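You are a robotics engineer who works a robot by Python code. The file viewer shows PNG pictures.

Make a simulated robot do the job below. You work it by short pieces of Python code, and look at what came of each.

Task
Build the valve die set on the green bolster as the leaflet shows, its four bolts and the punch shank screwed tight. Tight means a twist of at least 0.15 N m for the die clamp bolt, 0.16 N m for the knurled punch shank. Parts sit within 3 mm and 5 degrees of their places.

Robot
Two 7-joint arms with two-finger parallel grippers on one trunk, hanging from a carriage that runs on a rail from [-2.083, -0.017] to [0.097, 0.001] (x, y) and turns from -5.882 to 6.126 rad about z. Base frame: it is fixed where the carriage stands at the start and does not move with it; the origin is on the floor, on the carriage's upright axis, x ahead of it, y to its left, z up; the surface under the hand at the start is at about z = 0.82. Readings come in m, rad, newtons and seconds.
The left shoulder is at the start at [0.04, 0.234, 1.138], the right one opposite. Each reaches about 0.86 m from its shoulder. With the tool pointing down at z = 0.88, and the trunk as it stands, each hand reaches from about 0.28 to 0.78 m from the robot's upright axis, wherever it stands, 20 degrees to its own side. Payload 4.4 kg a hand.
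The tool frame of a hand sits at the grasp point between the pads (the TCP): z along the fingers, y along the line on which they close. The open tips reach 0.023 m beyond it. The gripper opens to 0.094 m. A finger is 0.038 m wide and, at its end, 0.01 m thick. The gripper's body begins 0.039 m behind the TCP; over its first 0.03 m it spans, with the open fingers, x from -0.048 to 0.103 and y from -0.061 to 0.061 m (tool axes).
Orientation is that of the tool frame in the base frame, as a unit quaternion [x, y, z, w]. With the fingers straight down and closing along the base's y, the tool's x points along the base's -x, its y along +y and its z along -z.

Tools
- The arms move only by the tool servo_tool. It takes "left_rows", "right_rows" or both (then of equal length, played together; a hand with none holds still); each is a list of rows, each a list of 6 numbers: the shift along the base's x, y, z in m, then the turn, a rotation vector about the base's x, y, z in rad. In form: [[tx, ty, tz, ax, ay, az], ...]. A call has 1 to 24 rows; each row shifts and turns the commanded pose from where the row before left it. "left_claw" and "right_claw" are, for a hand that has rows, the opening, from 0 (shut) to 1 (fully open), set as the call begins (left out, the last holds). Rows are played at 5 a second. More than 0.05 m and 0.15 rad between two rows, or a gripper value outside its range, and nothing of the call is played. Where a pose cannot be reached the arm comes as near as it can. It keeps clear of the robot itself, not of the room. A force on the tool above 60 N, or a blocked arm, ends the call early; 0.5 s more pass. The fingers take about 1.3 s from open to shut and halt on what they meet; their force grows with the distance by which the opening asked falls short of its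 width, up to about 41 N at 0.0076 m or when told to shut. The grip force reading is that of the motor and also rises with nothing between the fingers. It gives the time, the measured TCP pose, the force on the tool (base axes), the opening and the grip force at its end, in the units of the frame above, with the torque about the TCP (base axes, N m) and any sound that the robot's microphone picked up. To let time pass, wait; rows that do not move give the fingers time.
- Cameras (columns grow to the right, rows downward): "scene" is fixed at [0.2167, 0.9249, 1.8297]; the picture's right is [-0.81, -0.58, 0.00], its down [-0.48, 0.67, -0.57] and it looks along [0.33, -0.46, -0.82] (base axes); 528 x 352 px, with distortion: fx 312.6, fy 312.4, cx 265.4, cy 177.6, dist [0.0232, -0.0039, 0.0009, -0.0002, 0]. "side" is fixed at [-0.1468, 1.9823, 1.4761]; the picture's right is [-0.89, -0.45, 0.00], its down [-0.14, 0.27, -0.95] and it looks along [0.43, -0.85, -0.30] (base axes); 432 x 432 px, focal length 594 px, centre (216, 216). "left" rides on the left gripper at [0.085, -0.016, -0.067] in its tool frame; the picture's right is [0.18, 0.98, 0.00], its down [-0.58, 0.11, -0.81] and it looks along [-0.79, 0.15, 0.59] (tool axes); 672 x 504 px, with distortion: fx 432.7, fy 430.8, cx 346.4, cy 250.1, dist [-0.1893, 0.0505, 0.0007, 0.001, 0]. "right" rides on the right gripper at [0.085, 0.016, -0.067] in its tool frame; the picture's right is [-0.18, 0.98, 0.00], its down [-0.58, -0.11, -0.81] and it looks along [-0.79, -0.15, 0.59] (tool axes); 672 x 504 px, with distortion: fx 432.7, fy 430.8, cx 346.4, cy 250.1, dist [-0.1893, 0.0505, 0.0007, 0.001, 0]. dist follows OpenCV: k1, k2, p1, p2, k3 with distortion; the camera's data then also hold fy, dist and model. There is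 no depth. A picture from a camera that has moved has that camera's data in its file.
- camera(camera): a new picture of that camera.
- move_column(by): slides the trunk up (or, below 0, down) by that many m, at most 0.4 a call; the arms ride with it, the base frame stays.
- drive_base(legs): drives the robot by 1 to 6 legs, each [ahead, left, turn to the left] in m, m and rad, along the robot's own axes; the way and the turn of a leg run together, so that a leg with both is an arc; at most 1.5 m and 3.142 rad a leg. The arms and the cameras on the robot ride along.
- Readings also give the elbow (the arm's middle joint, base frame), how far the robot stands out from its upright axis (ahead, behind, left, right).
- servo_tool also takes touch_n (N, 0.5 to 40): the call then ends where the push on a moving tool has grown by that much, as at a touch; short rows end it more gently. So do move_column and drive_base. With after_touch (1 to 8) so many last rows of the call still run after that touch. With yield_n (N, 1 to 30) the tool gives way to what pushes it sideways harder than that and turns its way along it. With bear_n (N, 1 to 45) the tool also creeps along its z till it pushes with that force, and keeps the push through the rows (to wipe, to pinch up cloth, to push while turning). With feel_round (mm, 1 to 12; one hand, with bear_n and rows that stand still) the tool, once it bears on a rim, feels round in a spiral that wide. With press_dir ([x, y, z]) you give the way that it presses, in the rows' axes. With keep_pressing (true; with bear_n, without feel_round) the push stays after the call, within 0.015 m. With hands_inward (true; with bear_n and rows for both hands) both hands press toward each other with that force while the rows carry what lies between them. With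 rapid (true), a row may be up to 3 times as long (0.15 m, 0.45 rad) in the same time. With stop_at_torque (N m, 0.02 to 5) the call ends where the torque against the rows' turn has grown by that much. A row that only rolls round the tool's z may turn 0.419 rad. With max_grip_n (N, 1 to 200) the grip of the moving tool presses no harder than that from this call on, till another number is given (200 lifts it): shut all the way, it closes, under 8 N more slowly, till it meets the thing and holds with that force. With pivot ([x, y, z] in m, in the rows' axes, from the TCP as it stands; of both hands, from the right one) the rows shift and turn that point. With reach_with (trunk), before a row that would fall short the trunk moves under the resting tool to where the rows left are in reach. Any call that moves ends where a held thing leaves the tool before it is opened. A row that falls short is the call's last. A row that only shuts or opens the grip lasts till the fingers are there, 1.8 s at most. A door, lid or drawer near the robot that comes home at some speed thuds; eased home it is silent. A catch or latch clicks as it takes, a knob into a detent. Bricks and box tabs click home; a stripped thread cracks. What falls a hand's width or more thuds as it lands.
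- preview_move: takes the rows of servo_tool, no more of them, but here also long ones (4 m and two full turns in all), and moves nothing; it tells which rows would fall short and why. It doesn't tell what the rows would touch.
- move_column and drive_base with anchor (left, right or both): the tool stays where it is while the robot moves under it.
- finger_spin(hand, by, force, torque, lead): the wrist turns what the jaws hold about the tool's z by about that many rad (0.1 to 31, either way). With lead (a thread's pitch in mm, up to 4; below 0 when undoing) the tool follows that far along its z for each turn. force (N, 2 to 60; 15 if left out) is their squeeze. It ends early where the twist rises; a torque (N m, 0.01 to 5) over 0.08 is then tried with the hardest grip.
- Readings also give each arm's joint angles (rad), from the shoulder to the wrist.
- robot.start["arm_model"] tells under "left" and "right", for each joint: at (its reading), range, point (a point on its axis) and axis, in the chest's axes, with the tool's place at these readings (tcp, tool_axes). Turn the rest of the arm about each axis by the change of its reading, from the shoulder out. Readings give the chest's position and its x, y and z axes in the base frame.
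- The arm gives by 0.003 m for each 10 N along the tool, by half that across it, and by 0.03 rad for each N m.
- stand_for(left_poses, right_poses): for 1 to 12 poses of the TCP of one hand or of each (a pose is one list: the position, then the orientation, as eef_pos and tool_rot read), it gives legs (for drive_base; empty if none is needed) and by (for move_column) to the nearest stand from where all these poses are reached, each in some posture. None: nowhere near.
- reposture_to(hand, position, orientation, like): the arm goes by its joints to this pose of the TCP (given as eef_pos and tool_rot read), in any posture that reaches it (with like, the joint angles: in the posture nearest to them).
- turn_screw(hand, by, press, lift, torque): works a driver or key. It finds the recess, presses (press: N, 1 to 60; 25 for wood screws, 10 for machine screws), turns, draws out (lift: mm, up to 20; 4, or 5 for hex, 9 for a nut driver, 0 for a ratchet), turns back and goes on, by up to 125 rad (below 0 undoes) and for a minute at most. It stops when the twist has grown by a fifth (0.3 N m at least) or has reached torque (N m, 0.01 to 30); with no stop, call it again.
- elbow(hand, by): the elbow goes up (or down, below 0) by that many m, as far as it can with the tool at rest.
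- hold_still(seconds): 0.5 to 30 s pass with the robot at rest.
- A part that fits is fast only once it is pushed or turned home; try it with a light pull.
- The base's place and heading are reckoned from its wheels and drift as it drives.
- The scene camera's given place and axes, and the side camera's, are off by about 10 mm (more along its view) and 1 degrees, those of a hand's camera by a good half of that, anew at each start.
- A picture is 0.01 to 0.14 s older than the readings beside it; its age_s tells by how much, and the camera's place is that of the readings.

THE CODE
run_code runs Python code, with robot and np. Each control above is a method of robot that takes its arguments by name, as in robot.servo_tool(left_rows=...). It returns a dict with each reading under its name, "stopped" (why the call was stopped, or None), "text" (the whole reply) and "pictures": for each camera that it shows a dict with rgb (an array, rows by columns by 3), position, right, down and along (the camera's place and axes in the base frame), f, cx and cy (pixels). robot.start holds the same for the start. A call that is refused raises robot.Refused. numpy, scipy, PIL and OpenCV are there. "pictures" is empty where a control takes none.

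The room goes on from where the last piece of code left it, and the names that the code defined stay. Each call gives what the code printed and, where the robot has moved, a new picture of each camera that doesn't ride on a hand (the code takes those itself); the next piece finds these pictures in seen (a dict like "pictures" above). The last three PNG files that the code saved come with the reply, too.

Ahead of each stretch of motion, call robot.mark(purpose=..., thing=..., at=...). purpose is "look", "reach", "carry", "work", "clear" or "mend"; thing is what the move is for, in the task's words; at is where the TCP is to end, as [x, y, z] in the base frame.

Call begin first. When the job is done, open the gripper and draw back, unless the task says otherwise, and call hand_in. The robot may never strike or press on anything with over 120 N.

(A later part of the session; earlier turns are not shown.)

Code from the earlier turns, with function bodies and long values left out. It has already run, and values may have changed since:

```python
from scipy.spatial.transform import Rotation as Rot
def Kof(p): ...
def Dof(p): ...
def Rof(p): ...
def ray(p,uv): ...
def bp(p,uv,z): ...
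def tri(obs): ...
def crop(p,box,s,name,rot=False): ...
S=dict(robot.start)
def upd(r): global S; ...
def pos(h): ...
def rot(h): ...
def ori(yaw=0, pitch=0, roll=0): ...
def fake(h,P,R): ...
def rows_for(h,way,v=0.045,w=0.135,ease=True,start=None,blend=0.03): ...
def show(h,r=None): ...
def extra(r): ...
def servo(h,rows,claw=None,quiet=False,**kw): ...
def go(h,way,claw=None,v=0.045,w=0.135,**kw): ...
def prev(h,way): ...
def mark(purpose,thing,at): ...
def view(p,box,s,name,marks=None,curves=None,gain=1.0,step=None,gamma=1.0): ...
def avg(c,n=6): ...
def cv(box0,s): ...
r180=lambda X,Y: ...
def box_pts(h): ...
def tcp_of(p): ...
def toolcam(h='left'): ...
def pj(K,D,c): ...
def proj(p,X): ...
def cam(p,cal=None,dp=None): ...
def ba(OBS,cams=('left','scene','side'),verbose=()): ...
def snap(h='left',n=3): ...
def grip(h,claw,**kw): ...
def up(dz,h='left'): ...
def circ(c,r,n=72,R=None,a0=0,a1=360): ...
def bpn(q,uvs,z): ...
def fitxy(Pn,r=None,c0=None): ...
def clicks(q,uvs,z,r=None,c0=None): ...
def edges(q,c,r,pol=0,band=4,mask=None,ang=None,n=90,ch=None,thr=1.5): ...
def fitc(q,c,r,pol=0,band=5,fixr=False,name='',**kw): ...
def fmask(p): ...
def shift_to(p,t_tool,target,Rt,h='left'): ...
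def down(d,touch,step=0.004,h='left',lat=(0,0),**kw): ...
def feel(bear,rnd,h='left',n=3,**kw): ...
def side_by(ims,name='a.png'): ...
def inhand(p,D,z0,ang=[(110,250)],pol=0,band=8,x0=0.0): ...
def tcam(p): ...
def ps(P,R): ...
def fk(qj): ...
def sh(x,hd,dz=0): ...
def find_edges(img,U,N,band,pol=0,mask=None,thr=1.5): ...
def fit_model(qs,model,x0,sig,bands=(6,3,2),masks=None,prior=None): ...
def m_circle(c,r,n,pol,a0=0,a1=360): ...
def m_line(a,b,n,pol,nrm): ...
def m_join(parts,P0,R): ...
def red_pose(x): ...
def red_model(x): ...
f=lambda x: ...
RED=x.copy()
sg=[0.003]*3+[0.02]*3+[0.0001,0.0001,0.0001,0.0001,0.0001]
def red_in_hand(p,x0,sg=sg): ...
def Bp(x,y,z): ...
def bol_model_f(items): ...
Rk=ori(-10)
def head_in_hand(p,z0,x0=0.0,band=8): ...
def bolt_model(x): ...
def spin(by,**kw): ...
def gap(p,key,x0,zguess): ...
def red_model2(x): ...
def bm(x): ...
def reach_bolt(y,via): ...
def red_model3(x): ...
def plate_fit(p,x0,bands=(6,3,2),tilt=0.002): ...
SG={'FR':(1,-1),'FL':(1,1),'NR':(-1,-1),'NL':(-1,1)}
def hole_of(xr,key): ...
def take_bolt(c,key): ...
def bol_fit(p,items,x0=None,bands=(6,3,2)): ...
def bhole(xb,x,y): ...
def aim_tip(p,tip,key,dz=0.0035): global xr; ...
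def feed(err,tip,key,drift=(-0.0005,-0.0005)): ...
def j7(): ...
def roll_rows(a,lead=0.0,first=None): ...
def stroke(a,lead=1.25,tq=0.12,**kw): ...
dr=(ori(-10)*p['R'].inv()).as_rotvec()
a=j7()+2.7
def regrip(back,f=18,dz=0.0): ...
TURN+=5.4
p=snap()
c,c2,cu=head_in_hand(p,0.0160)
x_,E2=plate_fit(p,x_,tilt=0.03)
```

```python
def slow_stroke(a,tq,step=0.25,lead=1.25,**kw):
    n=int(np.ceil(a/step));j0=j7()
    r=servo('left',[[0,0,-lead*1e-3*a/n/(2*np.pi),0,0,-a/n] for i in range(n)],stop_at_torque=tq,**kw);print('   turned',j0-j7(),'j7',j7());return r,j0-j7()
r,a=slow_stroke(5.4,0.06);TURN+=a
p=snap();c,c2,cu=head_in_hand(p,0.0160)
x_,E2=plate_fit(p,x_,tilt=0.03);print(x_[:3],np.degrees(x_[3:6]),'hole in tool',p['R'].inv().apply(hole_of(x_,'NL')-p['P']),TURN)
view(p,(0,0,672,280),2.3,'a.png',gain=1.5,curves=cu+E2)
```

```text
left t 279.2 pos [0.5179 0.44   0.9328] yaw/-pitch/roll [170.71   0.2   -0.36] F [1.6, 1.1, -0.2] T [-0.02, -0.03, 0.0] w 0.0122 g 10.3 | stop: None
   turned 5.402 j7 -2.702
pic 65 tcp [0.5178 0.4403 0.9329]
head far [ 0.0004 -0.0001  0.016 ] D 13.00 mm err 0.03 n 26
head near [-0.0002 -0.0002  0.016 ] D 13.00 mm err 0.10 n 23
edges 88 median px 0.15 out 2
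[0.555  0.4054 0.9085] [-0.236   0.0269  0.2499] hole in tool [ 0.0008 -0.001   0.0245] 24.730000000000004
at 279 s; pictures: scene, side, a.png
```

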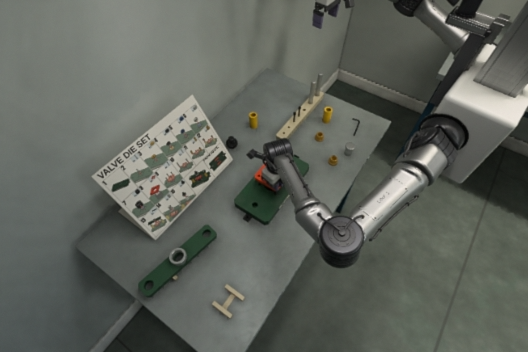

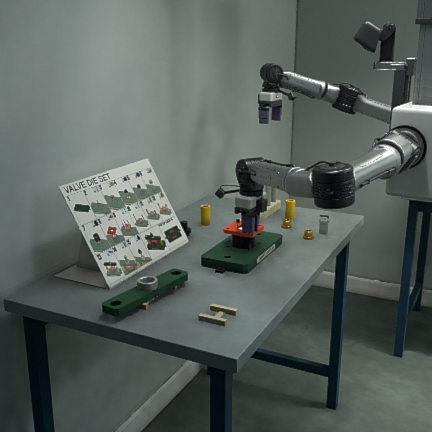

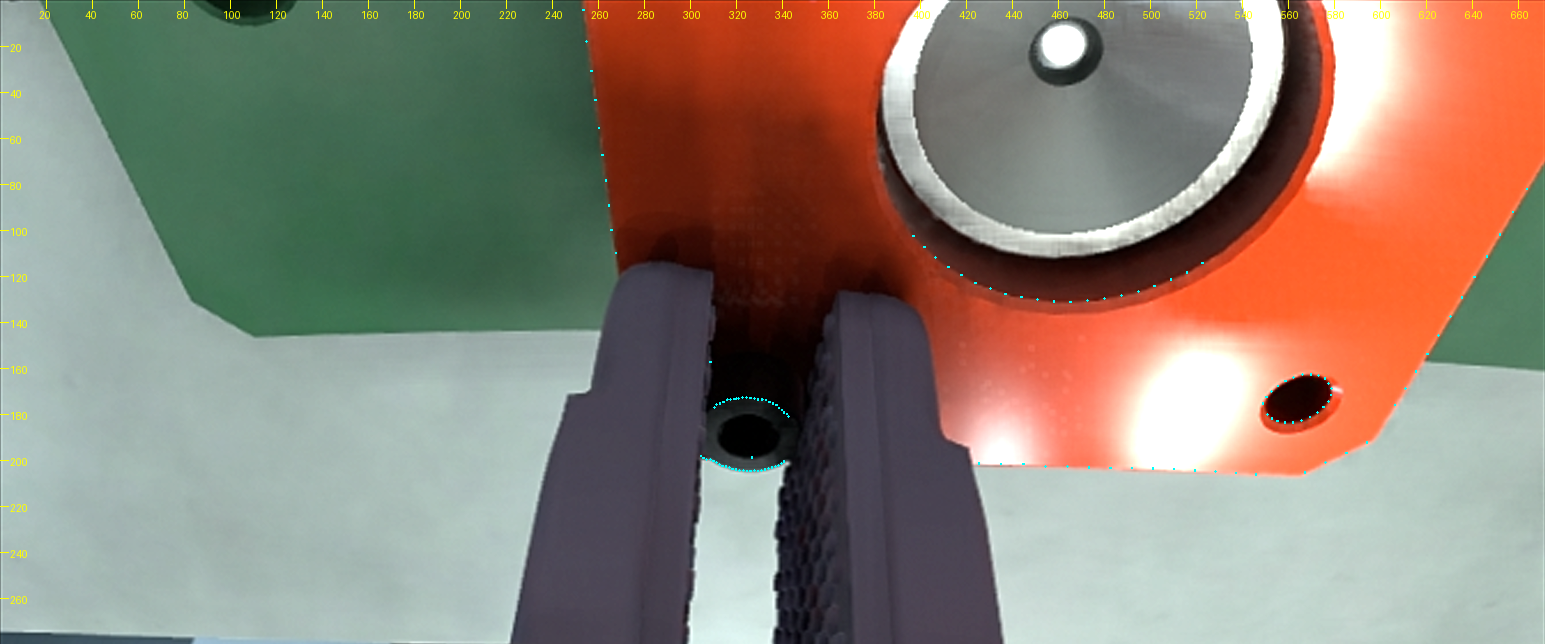

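```python
regrip(5.4,f=12,dz=0.0008)
r,a=slow_stroke(5.4,0.06,step=0.22);TURN+=a
p=snap();c,c2,cu=head_in_hand(p,0.0160)
x_,E2=plate_fit(p,x_,tilt=0.03);print(x_[:3],np.degrees(x_[3:6]),'hole in tool',p['R'].inv().apply(hole_of(x_,'NL')-p['P']),TURN)
view(p,(0,0,672,280),2.3,'a.png',gain=1.5,curves=cu+E2)
```

```text
> stopped in row 7 (left hand): the torque grew by the amount asked; the commanded pose is now the measured one
left t 287.4 pos [0.5168 0.4396 0.9334] yaw/-pitch/roll [46.05  0.26 -0.02] F [-1.3, -1.5, 0.7] T [-0.02, 0.02, -0.02] w 0.011 g 11.2 | stop: stopped in row 7 (left hand): the torque grew by the amount asked; the commanded pose is now the measured one
   turned 1.2990000000000002 j7 1.401
pic 66 tcp [0.5173 0.4395 0.9337]
head far [-0.0001 -0.0002  0.016 ] D 13.00 mm err 0.18 n 13
head near [ 0.0008 -0.0003  0.016 ] D 13.00 mm err 0.07 n 17
edges 95 median px 0.15 out 4
[0.5548 0.4051 0.9079] [ 0.0368 -0.3144  0.1406] hole in tool [-0.0022 -0.      0.0259] 26.029000000000003
at 287 s; pictures: scene, side, a.png
```

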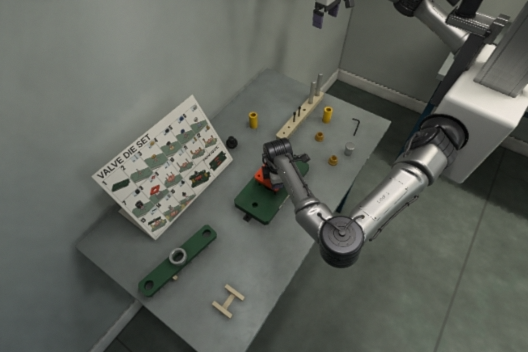

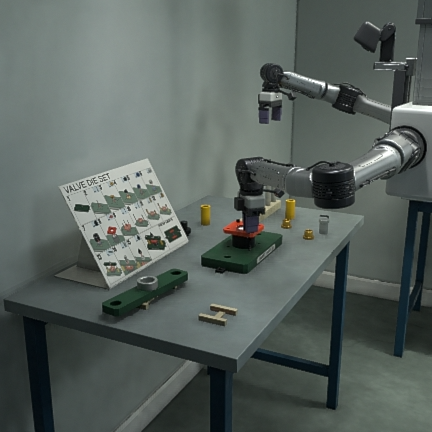

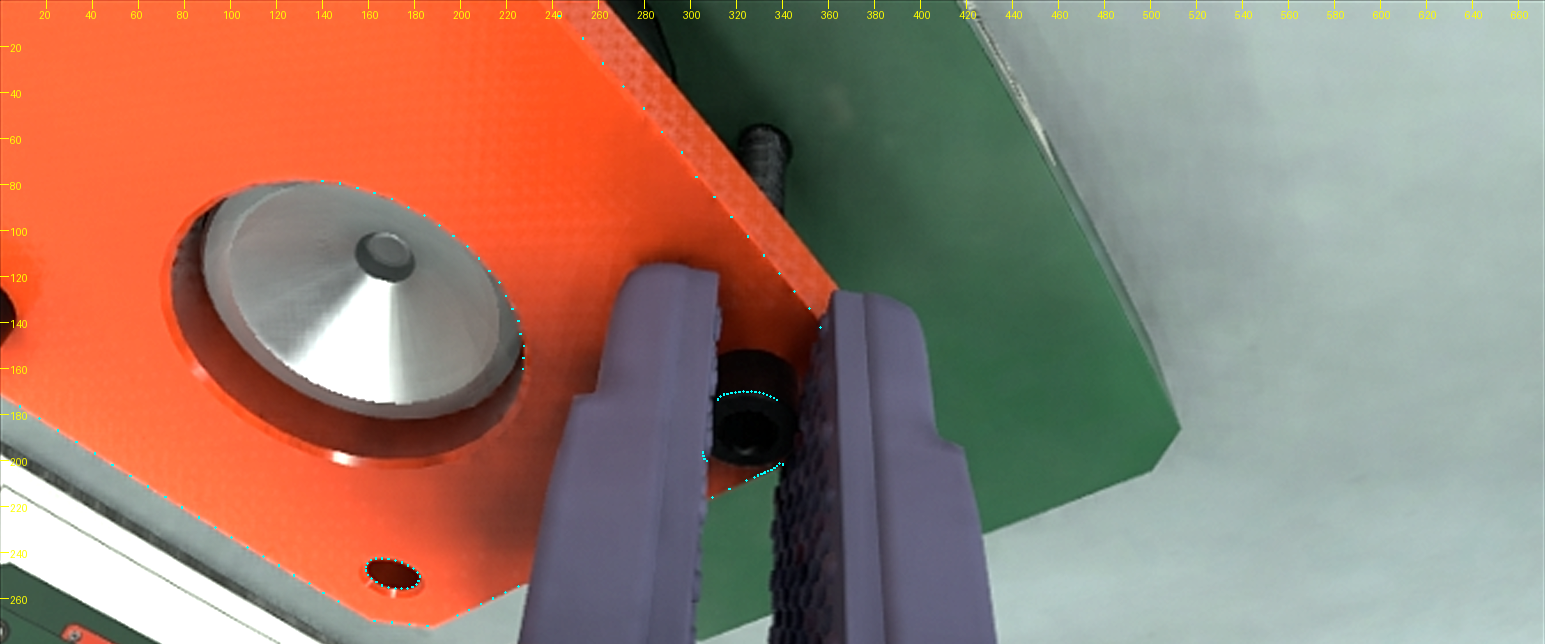

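```python
xr=np.r_[0.5548,0.4053,0.9085,0,0,0.003,RED[6:]]
mark('clear','die clamp bolt',up(0.02))
servo('left',[[0]*6],claw=0.22)
p,c,cu=reach_bolt(0.096,[(up(0.025),ori(35)),((0.58,0.28,0.96),Rk)])
view(p,(260,40,400,240),4,'a.png',gain=1.6,curves=cu)
```

```text
left t 288.1 pos [0.5168 0.4397 0.9333] yaw/-pitch/roll [46.05  0.26 -0.02] F [0.3, 0.1, 0.0] T [0.03, 0.0, 0.01] w 0.0208 g 0.0 | stop: None
left t 291.3 pos [0.6577 0.0962 0.9287] yaw/-pitch/roll [-9.76  0.13  0.22] F [-0.4, 0.6, 0.0] T [0.02, -0.03, 0.01] w 0.0281 g 0.1 | stop: None
left t 292.1 pos [0.658  0.0955 0.9153] yaw/-pitch/roll [-10.21  -0.36  -0.2 ] F [0.0, 0.1, 0.7] T [0.01, -0.02, 0.0] w 0.0281 g 0.1 | stop: None
pic 67 tcp [0.6581 0.0964 0.9154]
head far [ 0.0001 -0.0007  0.0176] D 13.00 mm err 0.01 n 27
head near [ 0.     -0.001   0.0176] D 13.00 mm err 0.00 n 18
at 292 s; pictures: scene, side, a.png
```

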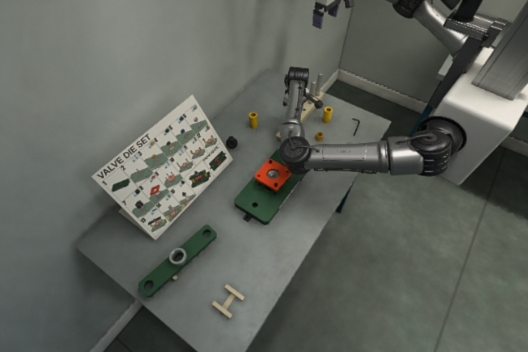

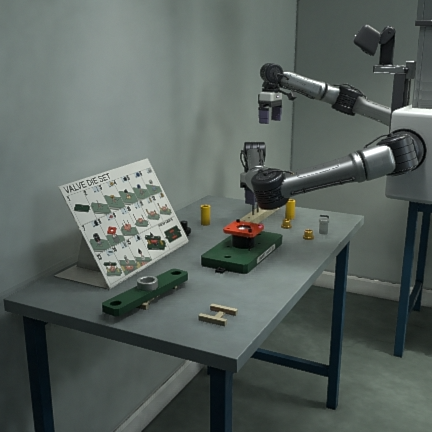

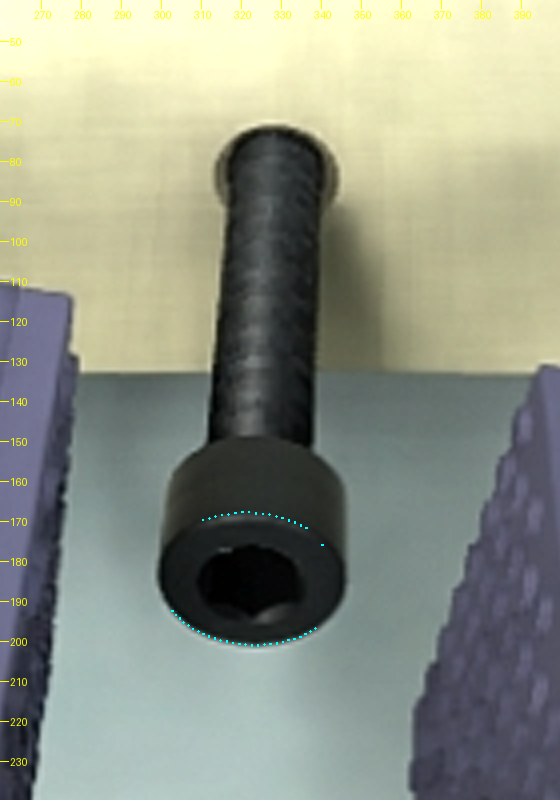

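```python
c[2]=0.0163-(c[2]-0.0163)*-1 if False else c[2]
pg,p,c,t,E=take_bolt(c,'FL')
xr,E2=plate_fit(p,xr);print(xr[:3],np.degrees(xr[3:6]),hole_of(xr,'FL'))
xb,E3=bol_fit(p,['hL',('far',0.07,0.135),('left',-0.0,0.06)])
for k in SG: print(k,hole_of(xr,k)-bhole(xb,0.036*SG[k][0],0.036*SG[k][1]))
view(p,(100,0,600,220),3,'a.png',gain=1.3,curves=[E,E2[0],E3])
```

```text
left t 293.0 pos [0.6555 0.0943 0.9131] yaw/-pitch/roll [-10.21  -0.36  -0.2 ] F [-0.5, 0.1, -0.2] T [0.0, 0.02, 0.02] w 0.0117 g 41.3 | stop: None
pic 68 tcp [0.6559 0.0946 0.9135]
head far [-0.0007 -0.      0.0157] D 13.00 mm err 0.01 n 27
head near too few edges
left t 296.0 pos [0.5919 0.4414 1.0067] yaw/-pitch/roll [-10.33  -0.11   0.01] F [-0.1, -0.4, 0.2] T [0.01, 0.02, 0.02] w 0.0117 g 40.7 | stop: None
pic 69 tcp [0.5918 0.4422 1.0069]
tip [-0.0003  0.0006  0.0858] D 8.00 mm err 0.00 n 41
edges 75 median px 0.19 out 5
[0.5547 0.4055 0.9085] [-0.0786  0.0286  0.1864] [0.5906 0.4417 0.9085]
edges 27 median px 0.02 out 0
bolster [0.5541 0.4045 0.8508] 0.4291050325003292
FR [0.0004 0.0009 0.0578]
FL [0.0007 0.0009 0.0577]
NR [0.0004 0.0012 0.0578]
NL [0.0007 0.0012 0.0577]
at 296 s; pictures: scene, side, a.png
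```

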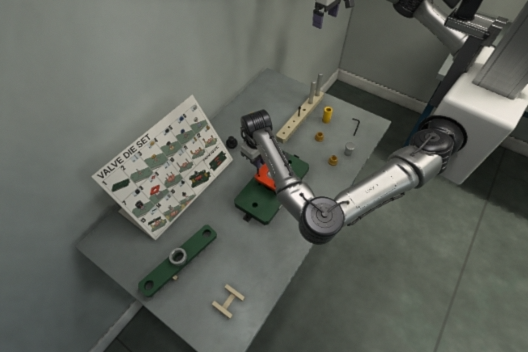

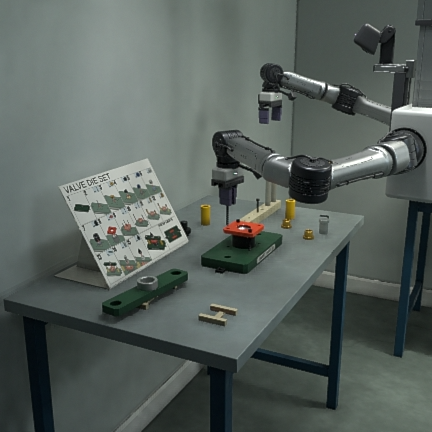

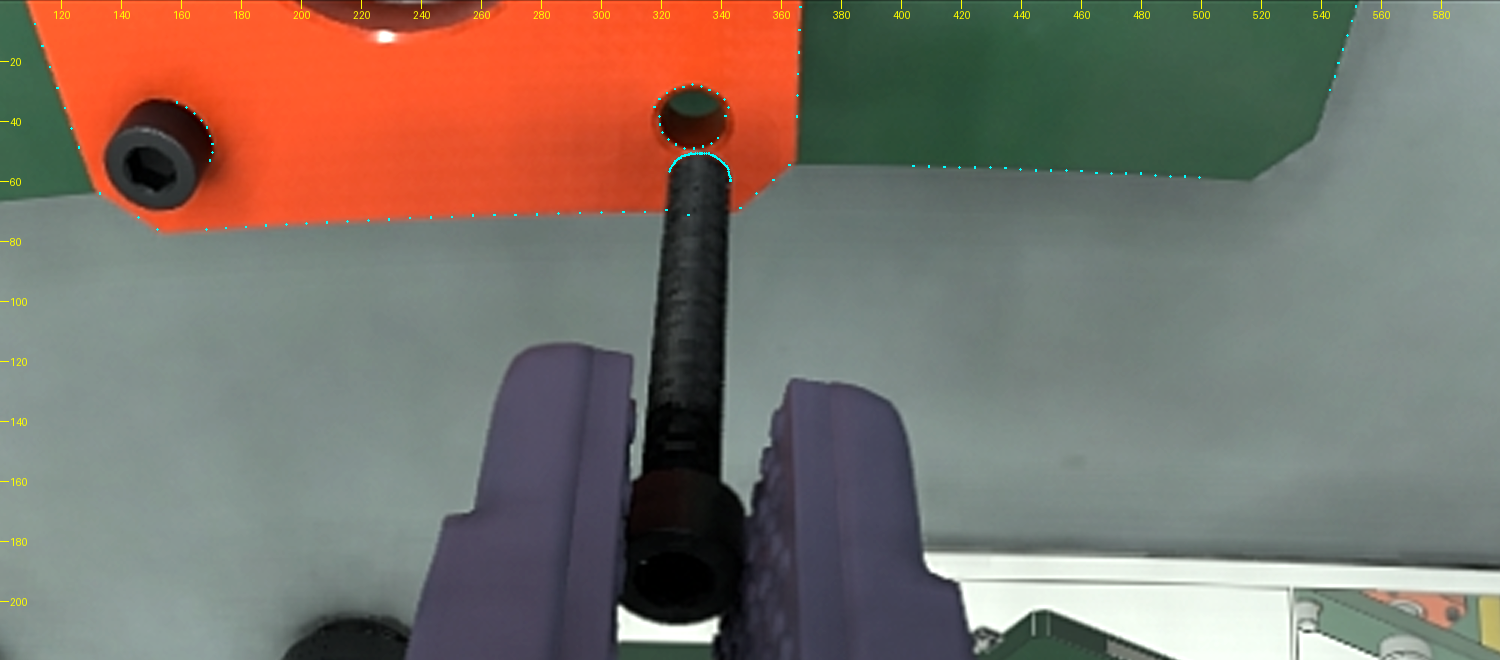

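```python
tip=np.array([t[0],t[1],t[2]+0.001])
p,err,E2=aim_tip(p,tip,'FL')
assert np.linalg.norm(err[:2])<0.002
im1=view(p,(280,0,390,110),5,None,gain=1.3,curves=[E2])
p=feed(err,tip,'FL',drift=(-0.0003,-0.0004))
c,c2,cu=head_in_hand(p,0.0157)
x_,E2=plate_fit(p,xr);print(x_[:3],np.degrees(x_[3:6]),'hole in tool',p['R'].inv().apply(hole_of(x_,'FL')-p['P']))
sd=avg('side')
side_by([im1,view(p,(230,80,420,240),3,None,gain=1.5,curves=cu),view(sd,(215,215,260,260),11,None,gain=1.6)])
```

```text
left t 296.7 pos [0.5906 0.4404 0.9991] yaw/-pitch/roll [-9.64  0.32 -0.26] F [0.2, 0.0, -0.5] T [0.0, -0.02, -0.02] w 0.0117 g 40.7 | stop: None
pic 70 tcp [0.5905 0.4406 0.9992]
edges 76 median px 0.19 out 3
err [ 0.0012  0.0004 -0.0043]
   > stopped in row 19 (left hand): the force on the tool changed by as much as was asked; the commanded pose now lies on the row's line, as far along as the tool got
left t 301.0 pos [0.5911 0.4405 0.9372] yaw/-pitch/roll [-9.64  0.32 -0.26] F [-0.8, 0.7, 0.2] T [-0.04, 0.06, -0.01] w 0.0116 g 41.2 | stop: stopped in row 19 (left hand): the force on the tool changed by as much as was asked; the commanded pose now lies on the row's line, as far along as the tool got
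pic 71 tcp [0.5906 0.4406 0.9366]
tip [0.5904 0.4409 0.8498]
head far [0.0005 0.0001 0.0157] D 13.00 mm err 0.00 n 26
head near [0.0007 0.0001 0.0157] D 13.00 mm err 0.08 n 12
edges 68 median px 0.19 out 6
[0.5551 0.4053 0.9084] [-0.0991  0.1856  0.0881] hole in tool [-0.0005  0.0009  0.0283]
at 301 s; pictures: scene, side, a.png
```

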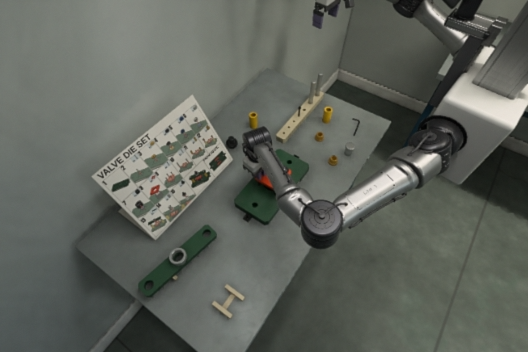

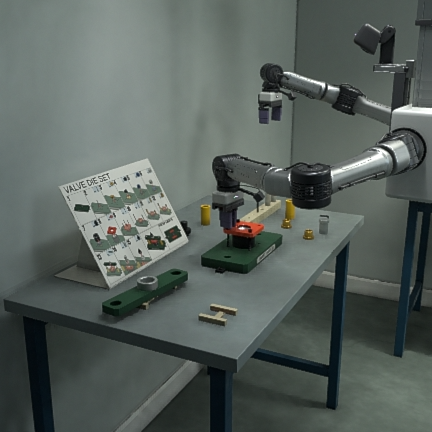

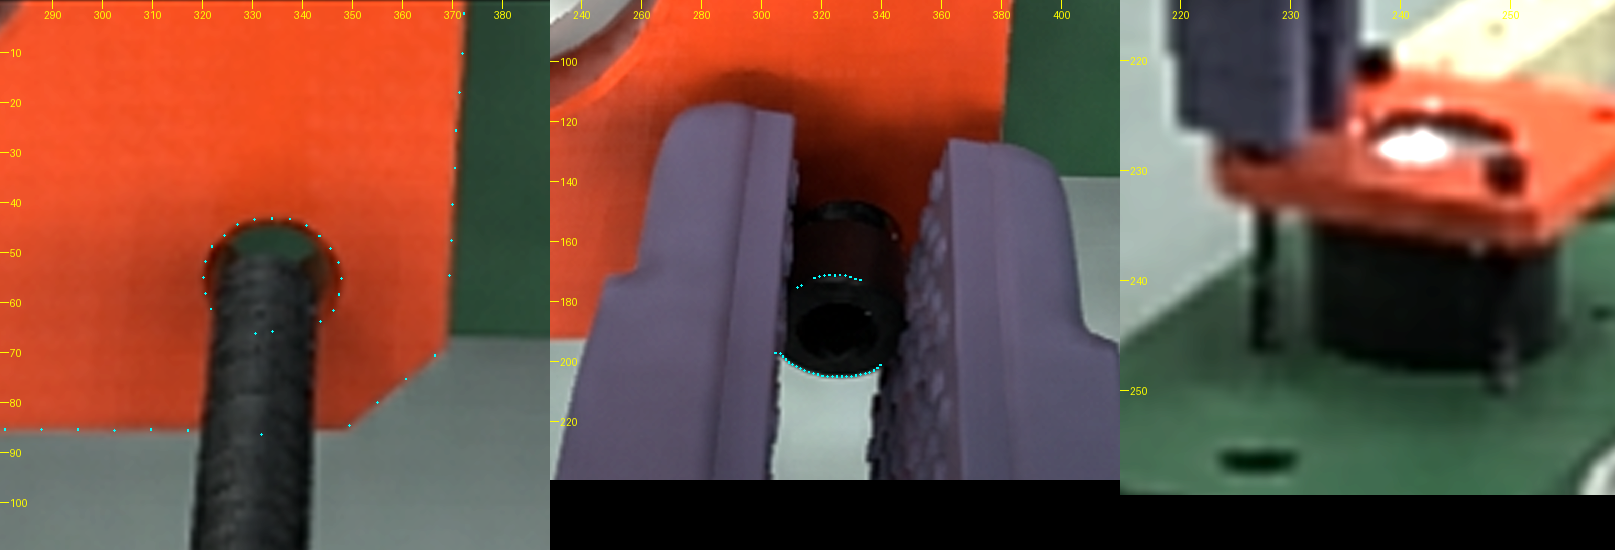

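```python
def status(key,z=0.016):
    p=snap();c,c2,cu=head_in_hand(p,z)
    x_,E2=plate_fit(p,xr,tilt=0.03);ht=p['R'].inv().apply(hole_of(x_,key)-p['P'])
    zh=z+(c[0]-ht[0])*0.93   # head height if it is on the hole's axis
    print(x_[:3],np.degrees(x_[3:6]),'hole in tool',ht,'gap mm %.1f'%(1000*(ht[2]-zh-0.0076)),'turn',round(TURN,1))
    return p,cu+E2,ht
dr=(ori(-10)*p['R'].inv()).as_rotvec()
servo('left',[[-0.0002,0.0002,-0.0005,*dr]],max_grip_n=18)
TURN=j7()+2.7
r=stroke(TURN)
p,cu,ht=status('FL')
if not r['stopped']:
    regrip(5.4,dz=0.0012)
    r=stroke(5.4);TURN+=5.4
    p,cu,ht=status('FL')
view(p,(130,0,672,240),2.8,'a.png',gain=1.5,curves=cu)
```

```text
left t 301.7 pos [0.591  0.4404 0.9372] yaw/-pitch/roll [-10.21  -0.12  -0.1 ] F [-2.1, -1.3, 2.0] T [-0.11, 0.07, 0.02] w 0.0118 g 18.2 | stop: None
left t 303.7 pos [0.5886 0.4415 0.9363] yaw/-pitch/roll [174.96  -0.8    0.04] F [-7.0, -1.0, 4.0] T [-0.02, 0.11, 0.02] w 0.0118 g 18.1 | stop: None
   j7 -2.704
pic 72 tcp [0.5889 0.4416 0.9361]
head far [ 0.0022 -0.0009  0.016 ] D 13.00 mm err 0.16 n 18
head near too few edges
edges 115 median px 0.25 out 9
[0.5549 0.4057 0.9095] [ 0.3789  0.3357 -0.4303] hole in tool [ 0.0026 -0.      0.0266] gap mm 3.4 turn 3.0
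left t 313.1 pos [0.5898 0.4411 0.9353] yaw/-pitch/roll [174.84  -0.45   0.14] F [-2.6, -1.7, 3.7] T [-0.02, 0.02, 0.0] w 0.012 g 16.6 | stop: None
   j7 -2.709
pic 73 tcp [0.5899 0.441  0.9356]
head far [ 0.0022 -0.0011  0.016 ] D 13.00 mm err 0.13 n 18
head near too few edges
edges 109 median px 0.22 out 16
[0.5548 0.4053 0.909 ] [0.1362 0.0163 0.2247] hole in tool [ 0.0009 -0.0006  0.0265] gap mm 1.6 turn 8.4
at 313 s; pictures: scene, side, a.png
```

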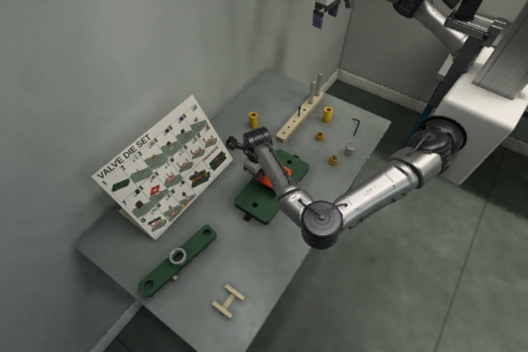

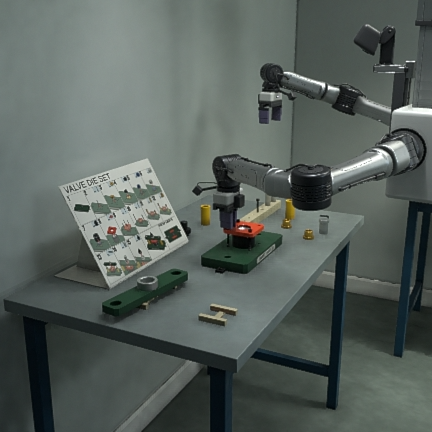

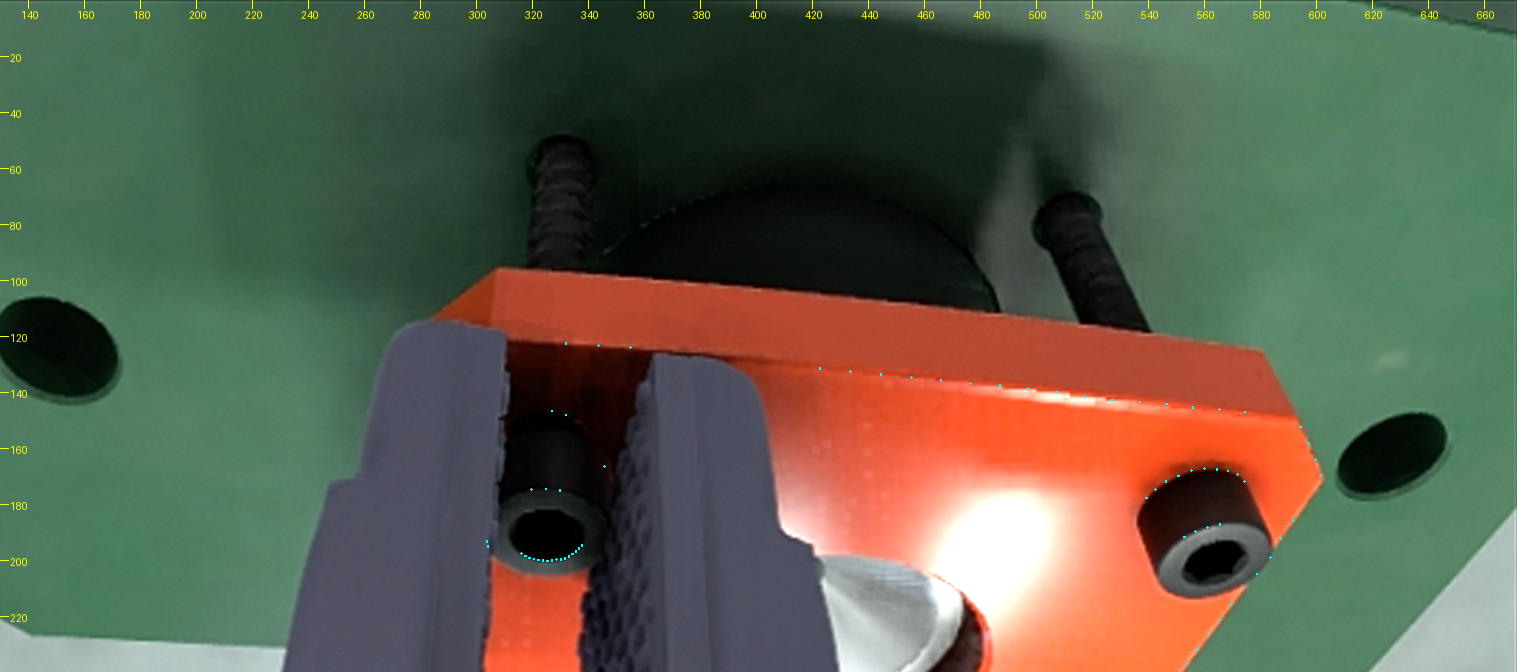

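```python
def head_in_hand(p,z0,x0=0.0,band=8):
    tc=tcam(p)
    c,r,E=fitc(tc,[x0,0,z0],0.0065,pol=1,band=band,ang=[(135,225)],fixr=True,name='head far',ch=[1,-0.25,-0.25])
    return c,c,[E]
def regrip(back,f=18,dz=0.0,lat=(0,0)):
    servo('left',[[0]*6],claw=0.225,quiet=True)
    rows=roll_rows(-back);rows[0][2]+=dz;rows[0][0]+=lat[0];rows[0][1]+=lat[1]
    servo('left',rows,quiet=True)
    servo('left',[[0]*6],claw=0,max_grip_n=f,quiet=True)
regrip(5.4,dz=0.0012,lat=(-0.0003,-0.0002))
r=stroke(5.4,tq=0.1);TURN+=5.4
p,cu,ht=status('FL')
if not r['stopped']:
    regrip(5.4,dz=0.0003)
    r=stroke(5.4,tq=0.1);TURN+=5.4
    p,cu,ht=status('FL')
view(p,(130,0,672,240),2.8,'a.png',gain=1.5,curves=cu)
```

```text
left t 321.6 pos [0.5893 0.4405 0.9353] yaw/-pitch/roll [174.73  -0.68   0.15] F [-2.7, -0.5, 1.0] T [0.07, 0.01, 0.03] w 0.0121 g 16.5 | stop: None
   j7 -2.707
pic 74 tcp [0.59   0.4408 0.936 ]
head far [ 0.001  -0.0001  0.016 ] D 13.00 mm err 0.06 n 23
edges 111 median px 0.2 out 16
[0.5549 0.4053 0.9096] [-0.0945  0.0224  0.013 ] hole in tool [ 0.0012 -0.0006  0.0264] gap mm 3.0 turn 13.8
left t 330.8 pos [0.59   0.441  0.9326] yaw/-pitch/roll [174.73  -0.8    0.04] F [-3.1, 0.7, 0.7] T [0.01, 0.07, -0.02] w 0.0123 g 15.4 | stop: None
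   j7 -2.707
pic 75 tcp [0.5902 0.4411 0.9332]
head far [0.0003 0.0002 0.016 ] D 13.00 mm err 0.01 n 23
edges 102 median px 0.31 out 18
[0.5555 0.4047 0.9086] [ 0.3696  0.7055 -0.6321] hole in tool [0.0021 0.0006 0.0247] gap mm 2.7 turn 19.2
at 331 s; pictures: scene, side, a.png
```

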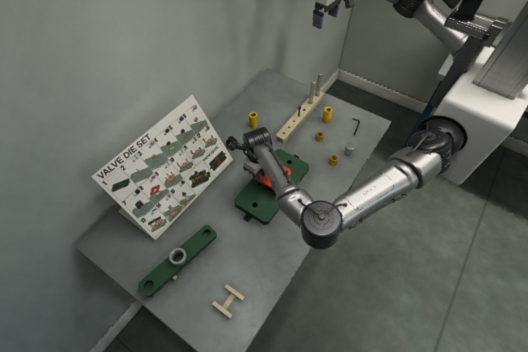

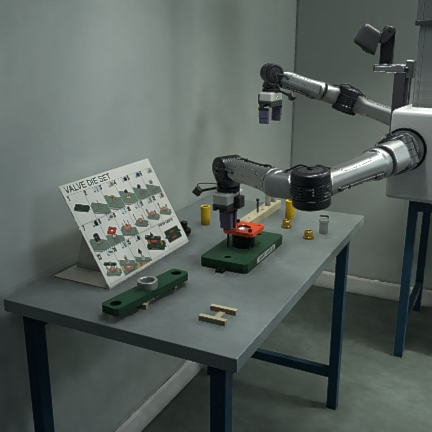

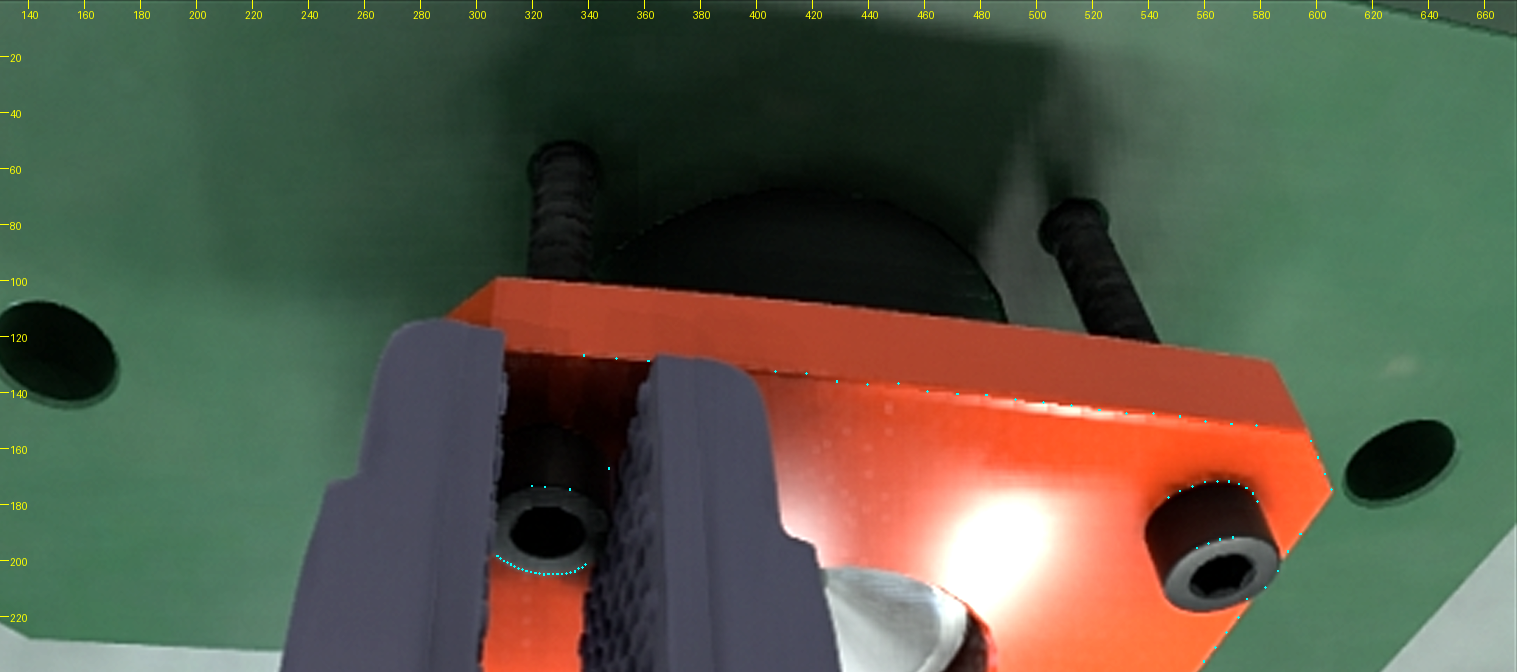

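```python
for i in range(2):
    regrip(5.4,f=12,dz=0.0009,lat=(-0.0002,0) if i==0 else (0,0))
    r,a=slow_stroke(5.4,0.06,step=0.23);TURN+=a
    if r['stopped']: break
p,cu,ht=status('FL')
view(p,(0,0,672,280),2.3,'a.png',gain=1.5,curves=cu)
```

```text
left t 342.2 pos [0.5899 0.441  0.9325] yaw/-pitch/roll [174.96  -0.23   0.01] F [1.9, 0.0, -2.8] T [-0.01, -0.03, -0.04] w 0.012 g 10.5 | stop: None
   turned 5.4 j7 -2.702
   > stopped in row 7 (left hand): the torque grew by the amount asked; the commanded pose is now the measured one
left t 349.9 pos [0.5899 0.4401 0.9355] yaw/-pitch/roll [53.59 -0.26 -0.  ] F [-0.7, -0.9, -0.4] T [0.02, -0.03, 0.0] w 0.0106 g 17.1 | stop: stopped in row 7 (left hand): the torque grew by the amount asked; the commanded pose is now the measured one
   turned 1.239 j7 1.461
pic 76 tcp [0.5899 0.4408 0.9353]
head far [ 0.0034 -0.0003  0.016 ] D 13.00 mm err 0.09 n 21
edges 68 median px 0.05 out 5
[0.5549 0.4052 0.9083] [ 0.0476 -0.0864  0.3622] hole in tool [-0.0008 -0.0002  0.0269] gap mm -0.6 turn 25.9
at 350 s; pictures: scene, side, a.png
```

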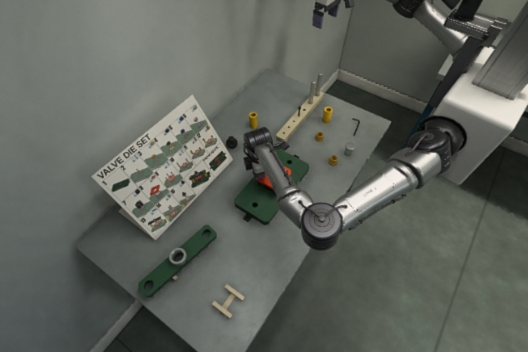

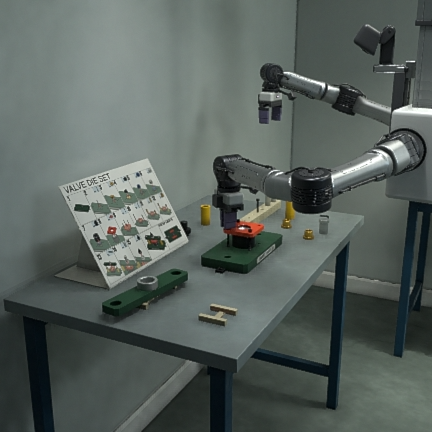

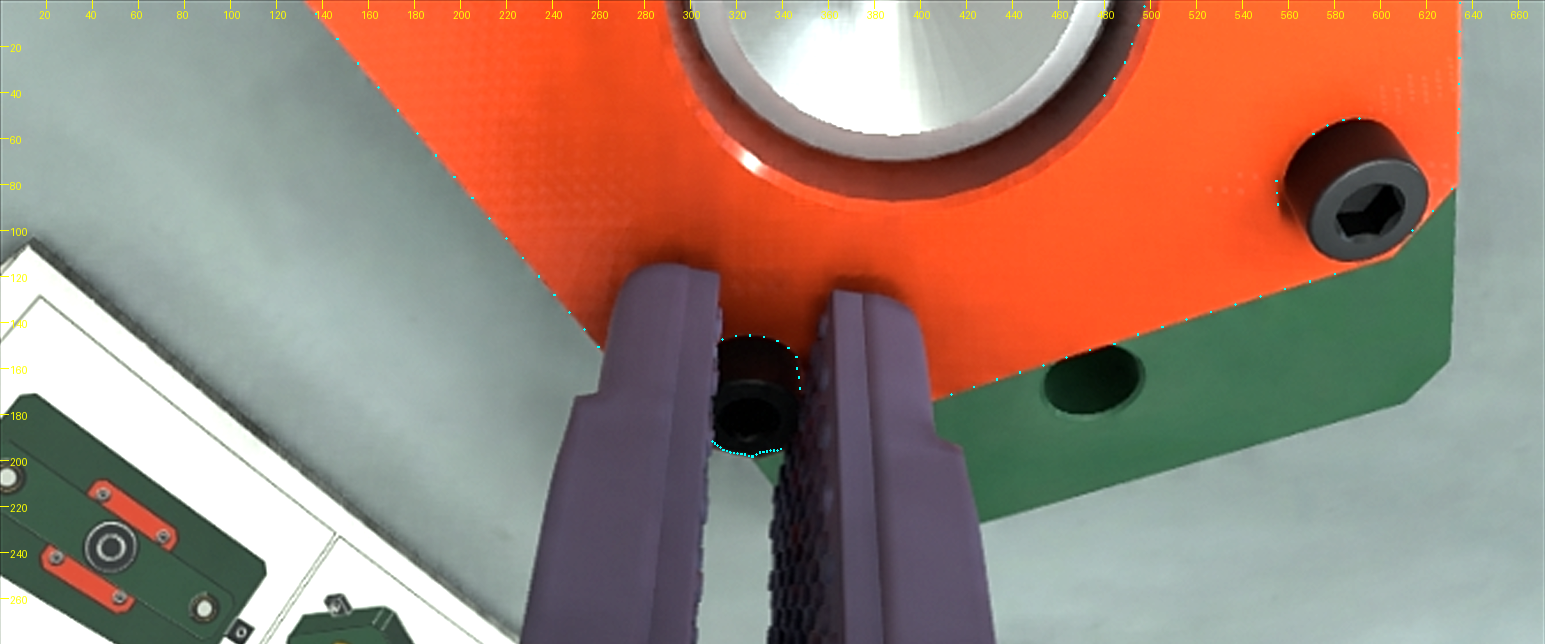

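```python
mark('clear','die clamp bolt',up(0.02))
servo('left',[[0]*6],claw=0.22)
p,c,cu=reach_bolt(0.056,[(up(0.025),ori(42)),((0.625,0.25,0.96),Rk)])
view(p,(260,40,400,240),4,'a.png',gain=1.6,curves=cu)
```

```text
left t 350.4 pos [0.5899 0.4401 0.9355] yaw/-pitch/roll [53.49 -0.2  -0.1 ] F [-1.0, 0.4, 0.1] T [-0.01, 0.02, 0.03] w 0.0208 g 0.0 | stop: None
left t 353.8 pos [0.6564 0.0567 0.9246] yaw/-pitch/roll [-10.1    0.02   0.23] F [0.3, -0.4, -0.7] T [-0.02, -0.03, 0.0] w 0.0278 g 0.1 | stop: None
left t 354.5 pos [0.6564 0.0568 0.9173] yaw/-pitch/roll [-10.1   -0.09   0.24] F [0.8, 0.3, 0.1] T [0.02, -0.01, -0.01] w 0.0278 g 0.0 | stop: None
pic 77 tcp [0.6564 0.0566 0.918 ]
head far [-0.0012 -0.0008  0.0202] D 13.00 mm err 0.01 n 23
at 355 s; pictures: scene, side, a.png
```

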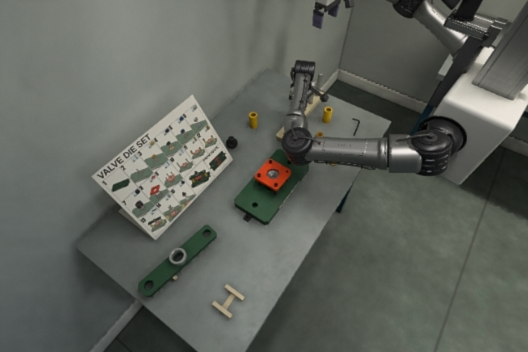

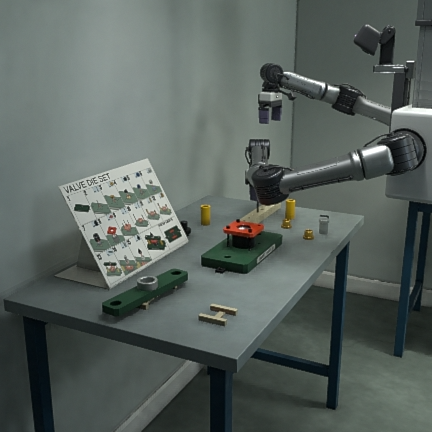

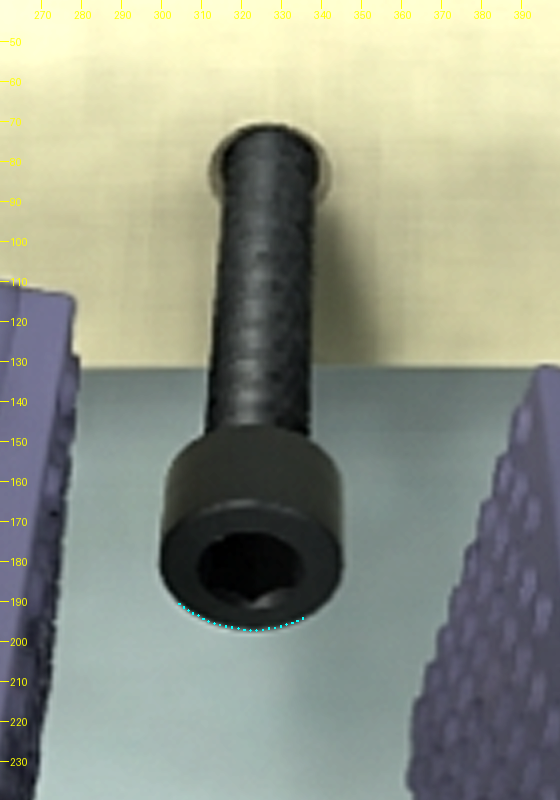

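```python
d=rot('left').apply([-0.0007,-0.0008,0.003]);servo('left',[[*d,0,0,0]])
p=snap();c,_,cu=head_in_hand(p,p['P'][2]-0.8978)
pg,p,c,t,E=take_bolt(c,'NR')
xr,E2=plate_fit(p,xr);print(xr[:3],np.degrees(xr[3:6]),hole_of(xr,'NR'))
view(p,(150,0,600,220),3,'a.png',gain=1.3,curves=[E,E2[0]])
```

```text
left t 355.1 pos [0.6568 0.0549 0.914 ] yaw/-pitch/roll [-10.1   -0.1    0.12] F [-0.3, 0.3, -0.3] T [-0.05, -0.02, 0.0] w 0.0278 g 0.2 | stop: None
pic 78 tcp [0.6571 0.0558 0.9144]
head far [ 0.     -0.0001  0.0166] D 13.00 mm err 0.02 n 23
left t 356.6 pos [0.6568 0.055  0.914 ] yaw/-pitch/roll [-10.1   -0.1    0.12] F [0.6, 0.6, -0.3] T [0.01, -0.01, 0.0] w 0.0115 g 40.6 | stop: None
pic 79 tcp [0.6571 0.0559 0.9144]
head far [-0.0001  0.      0.0166] D 13.00 mm err 0.01 n 23
left t 359.6 pos [0.52   0.3721 1.005 ] yaw/-pitch/roll [-10.1    0.22  -0.13] F [-0.9, -0.2, 0.0] T [0.01, -0.04, 0.03] w 0.0115 g 40.5 | stop: None
pic 80 tcp [0.5204 0.3719 1.0051]
tip [ 0.0001 -0.0006  0.0867] D 8.00 mm err 0.02 n 23
edges 139 median px 0.16 out 11
[0.5566 0.4064 0.9056] [-0.1992 -0.0979  0.3479] [0.5209 0.3702 0.9057]
at 360 s; pictures: scene, side, a.png
```

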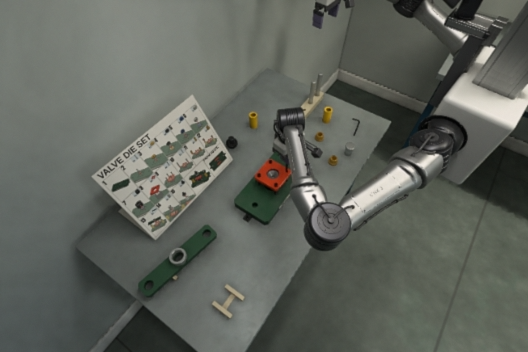

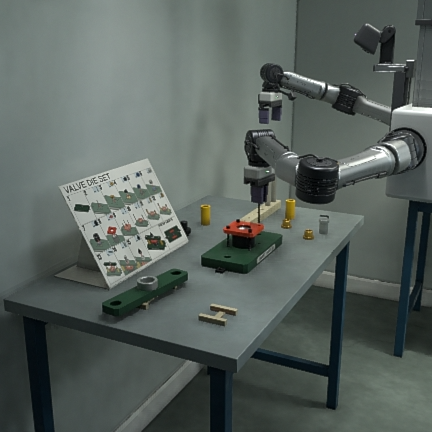

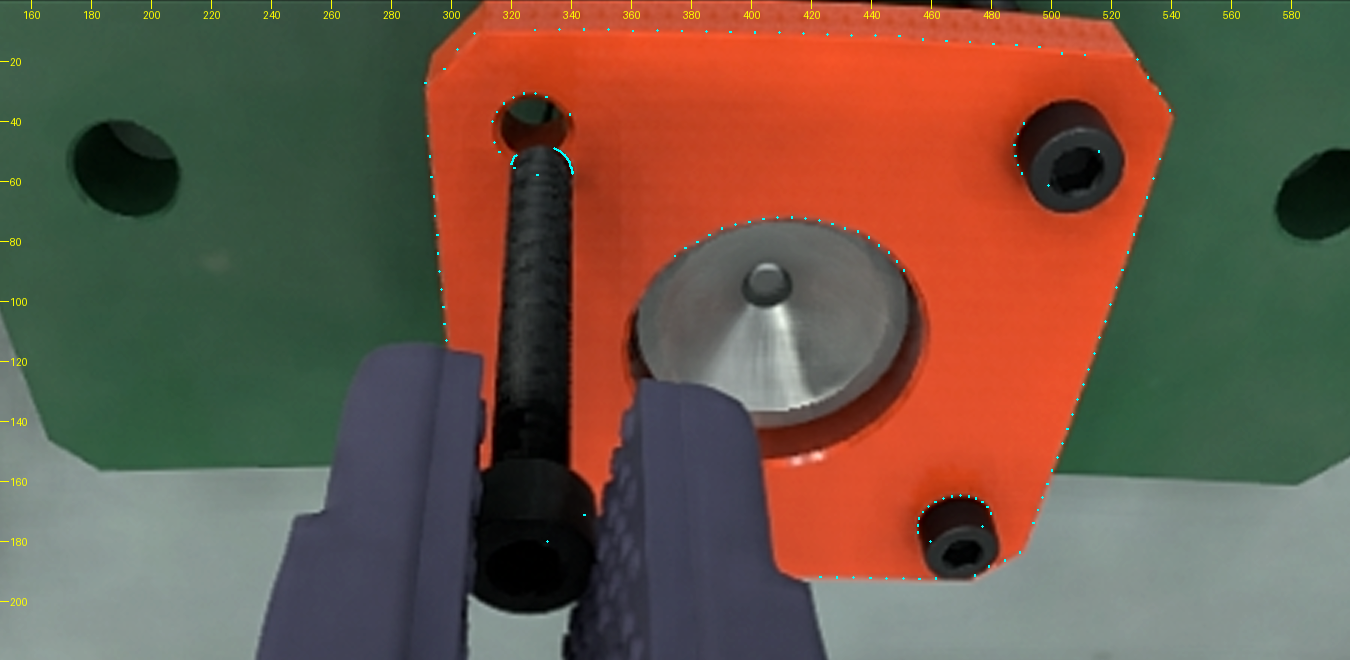

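```python
FREE=['NR']
def red_model3(x):
    a,c,rh,rb,zc=x[6:11];parts=[]
    for k in range(4):
        Rk=Rot.from_euler('z',90*k,degrees=True)
        if k!=2: parts.append(m_line(Rk.apply([a,-a+c+0.006,0]),Rk.apply([a,a-c-0.006,0]),24,0,Rk.apply([1,0,0])))
    for key in FREE: parts.append(m_circle([0.036*SG[key][0],0.036*SG[key][1],-zc],rh,24,1))
    parts.append(m_circle([0,0,-zc],rb,20,0,130,230))
    return m_join(parts,*red_pose(x))
def plate_fit(p,x0,bands=(6,3,2),tilt=0.002):
    x0=np.r_[x0[:2],0.9085,0,0,0.003,RED[6:]]
    return fit_model([cam(p)],red_model3,x0,[0.002,0.002,0.0004,tilt,tilt,0.004]+sg[6:],masks=[fmask(p)],bands=bands)
xr,E2=plate_fit(p,[0.5549,0.4053]);print(xr[:3],np.degrees(xr[3:6]),hole_of(xr,'NR'))
xb,E3=bol_fit(p,['hL','hR',('far',0.07,0.135),('far',-0.135,-0.085)])
for k in SG: print(k,hole_of(xr,k)-bhole(xb,0.036*SG[k][0],0.036*SG[k][1]))
view(p,(150,0,672,220),3,'a.png',gain=1.3,curves=[E2[0],E3])
```

```text
edges 81 median px 0.18 out 2
[0.5543 0.4058 0.9089] [-0.0341 -0.048   0.2456] [0.5184 0.3696 0.9089]
edges 118 median px 0.18 out 0
bolster [0.5542 0.4054 0.8506] 0.39516410495432347
FR [-0.0001  0.0003  0.0584]
FL [0.0001 0.0003 0.0584]
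NR [-0.0001  0.0005  0.0583]
NL [0.0001 0.0005 0.0583]
at 360 s; pictures: a.png
```

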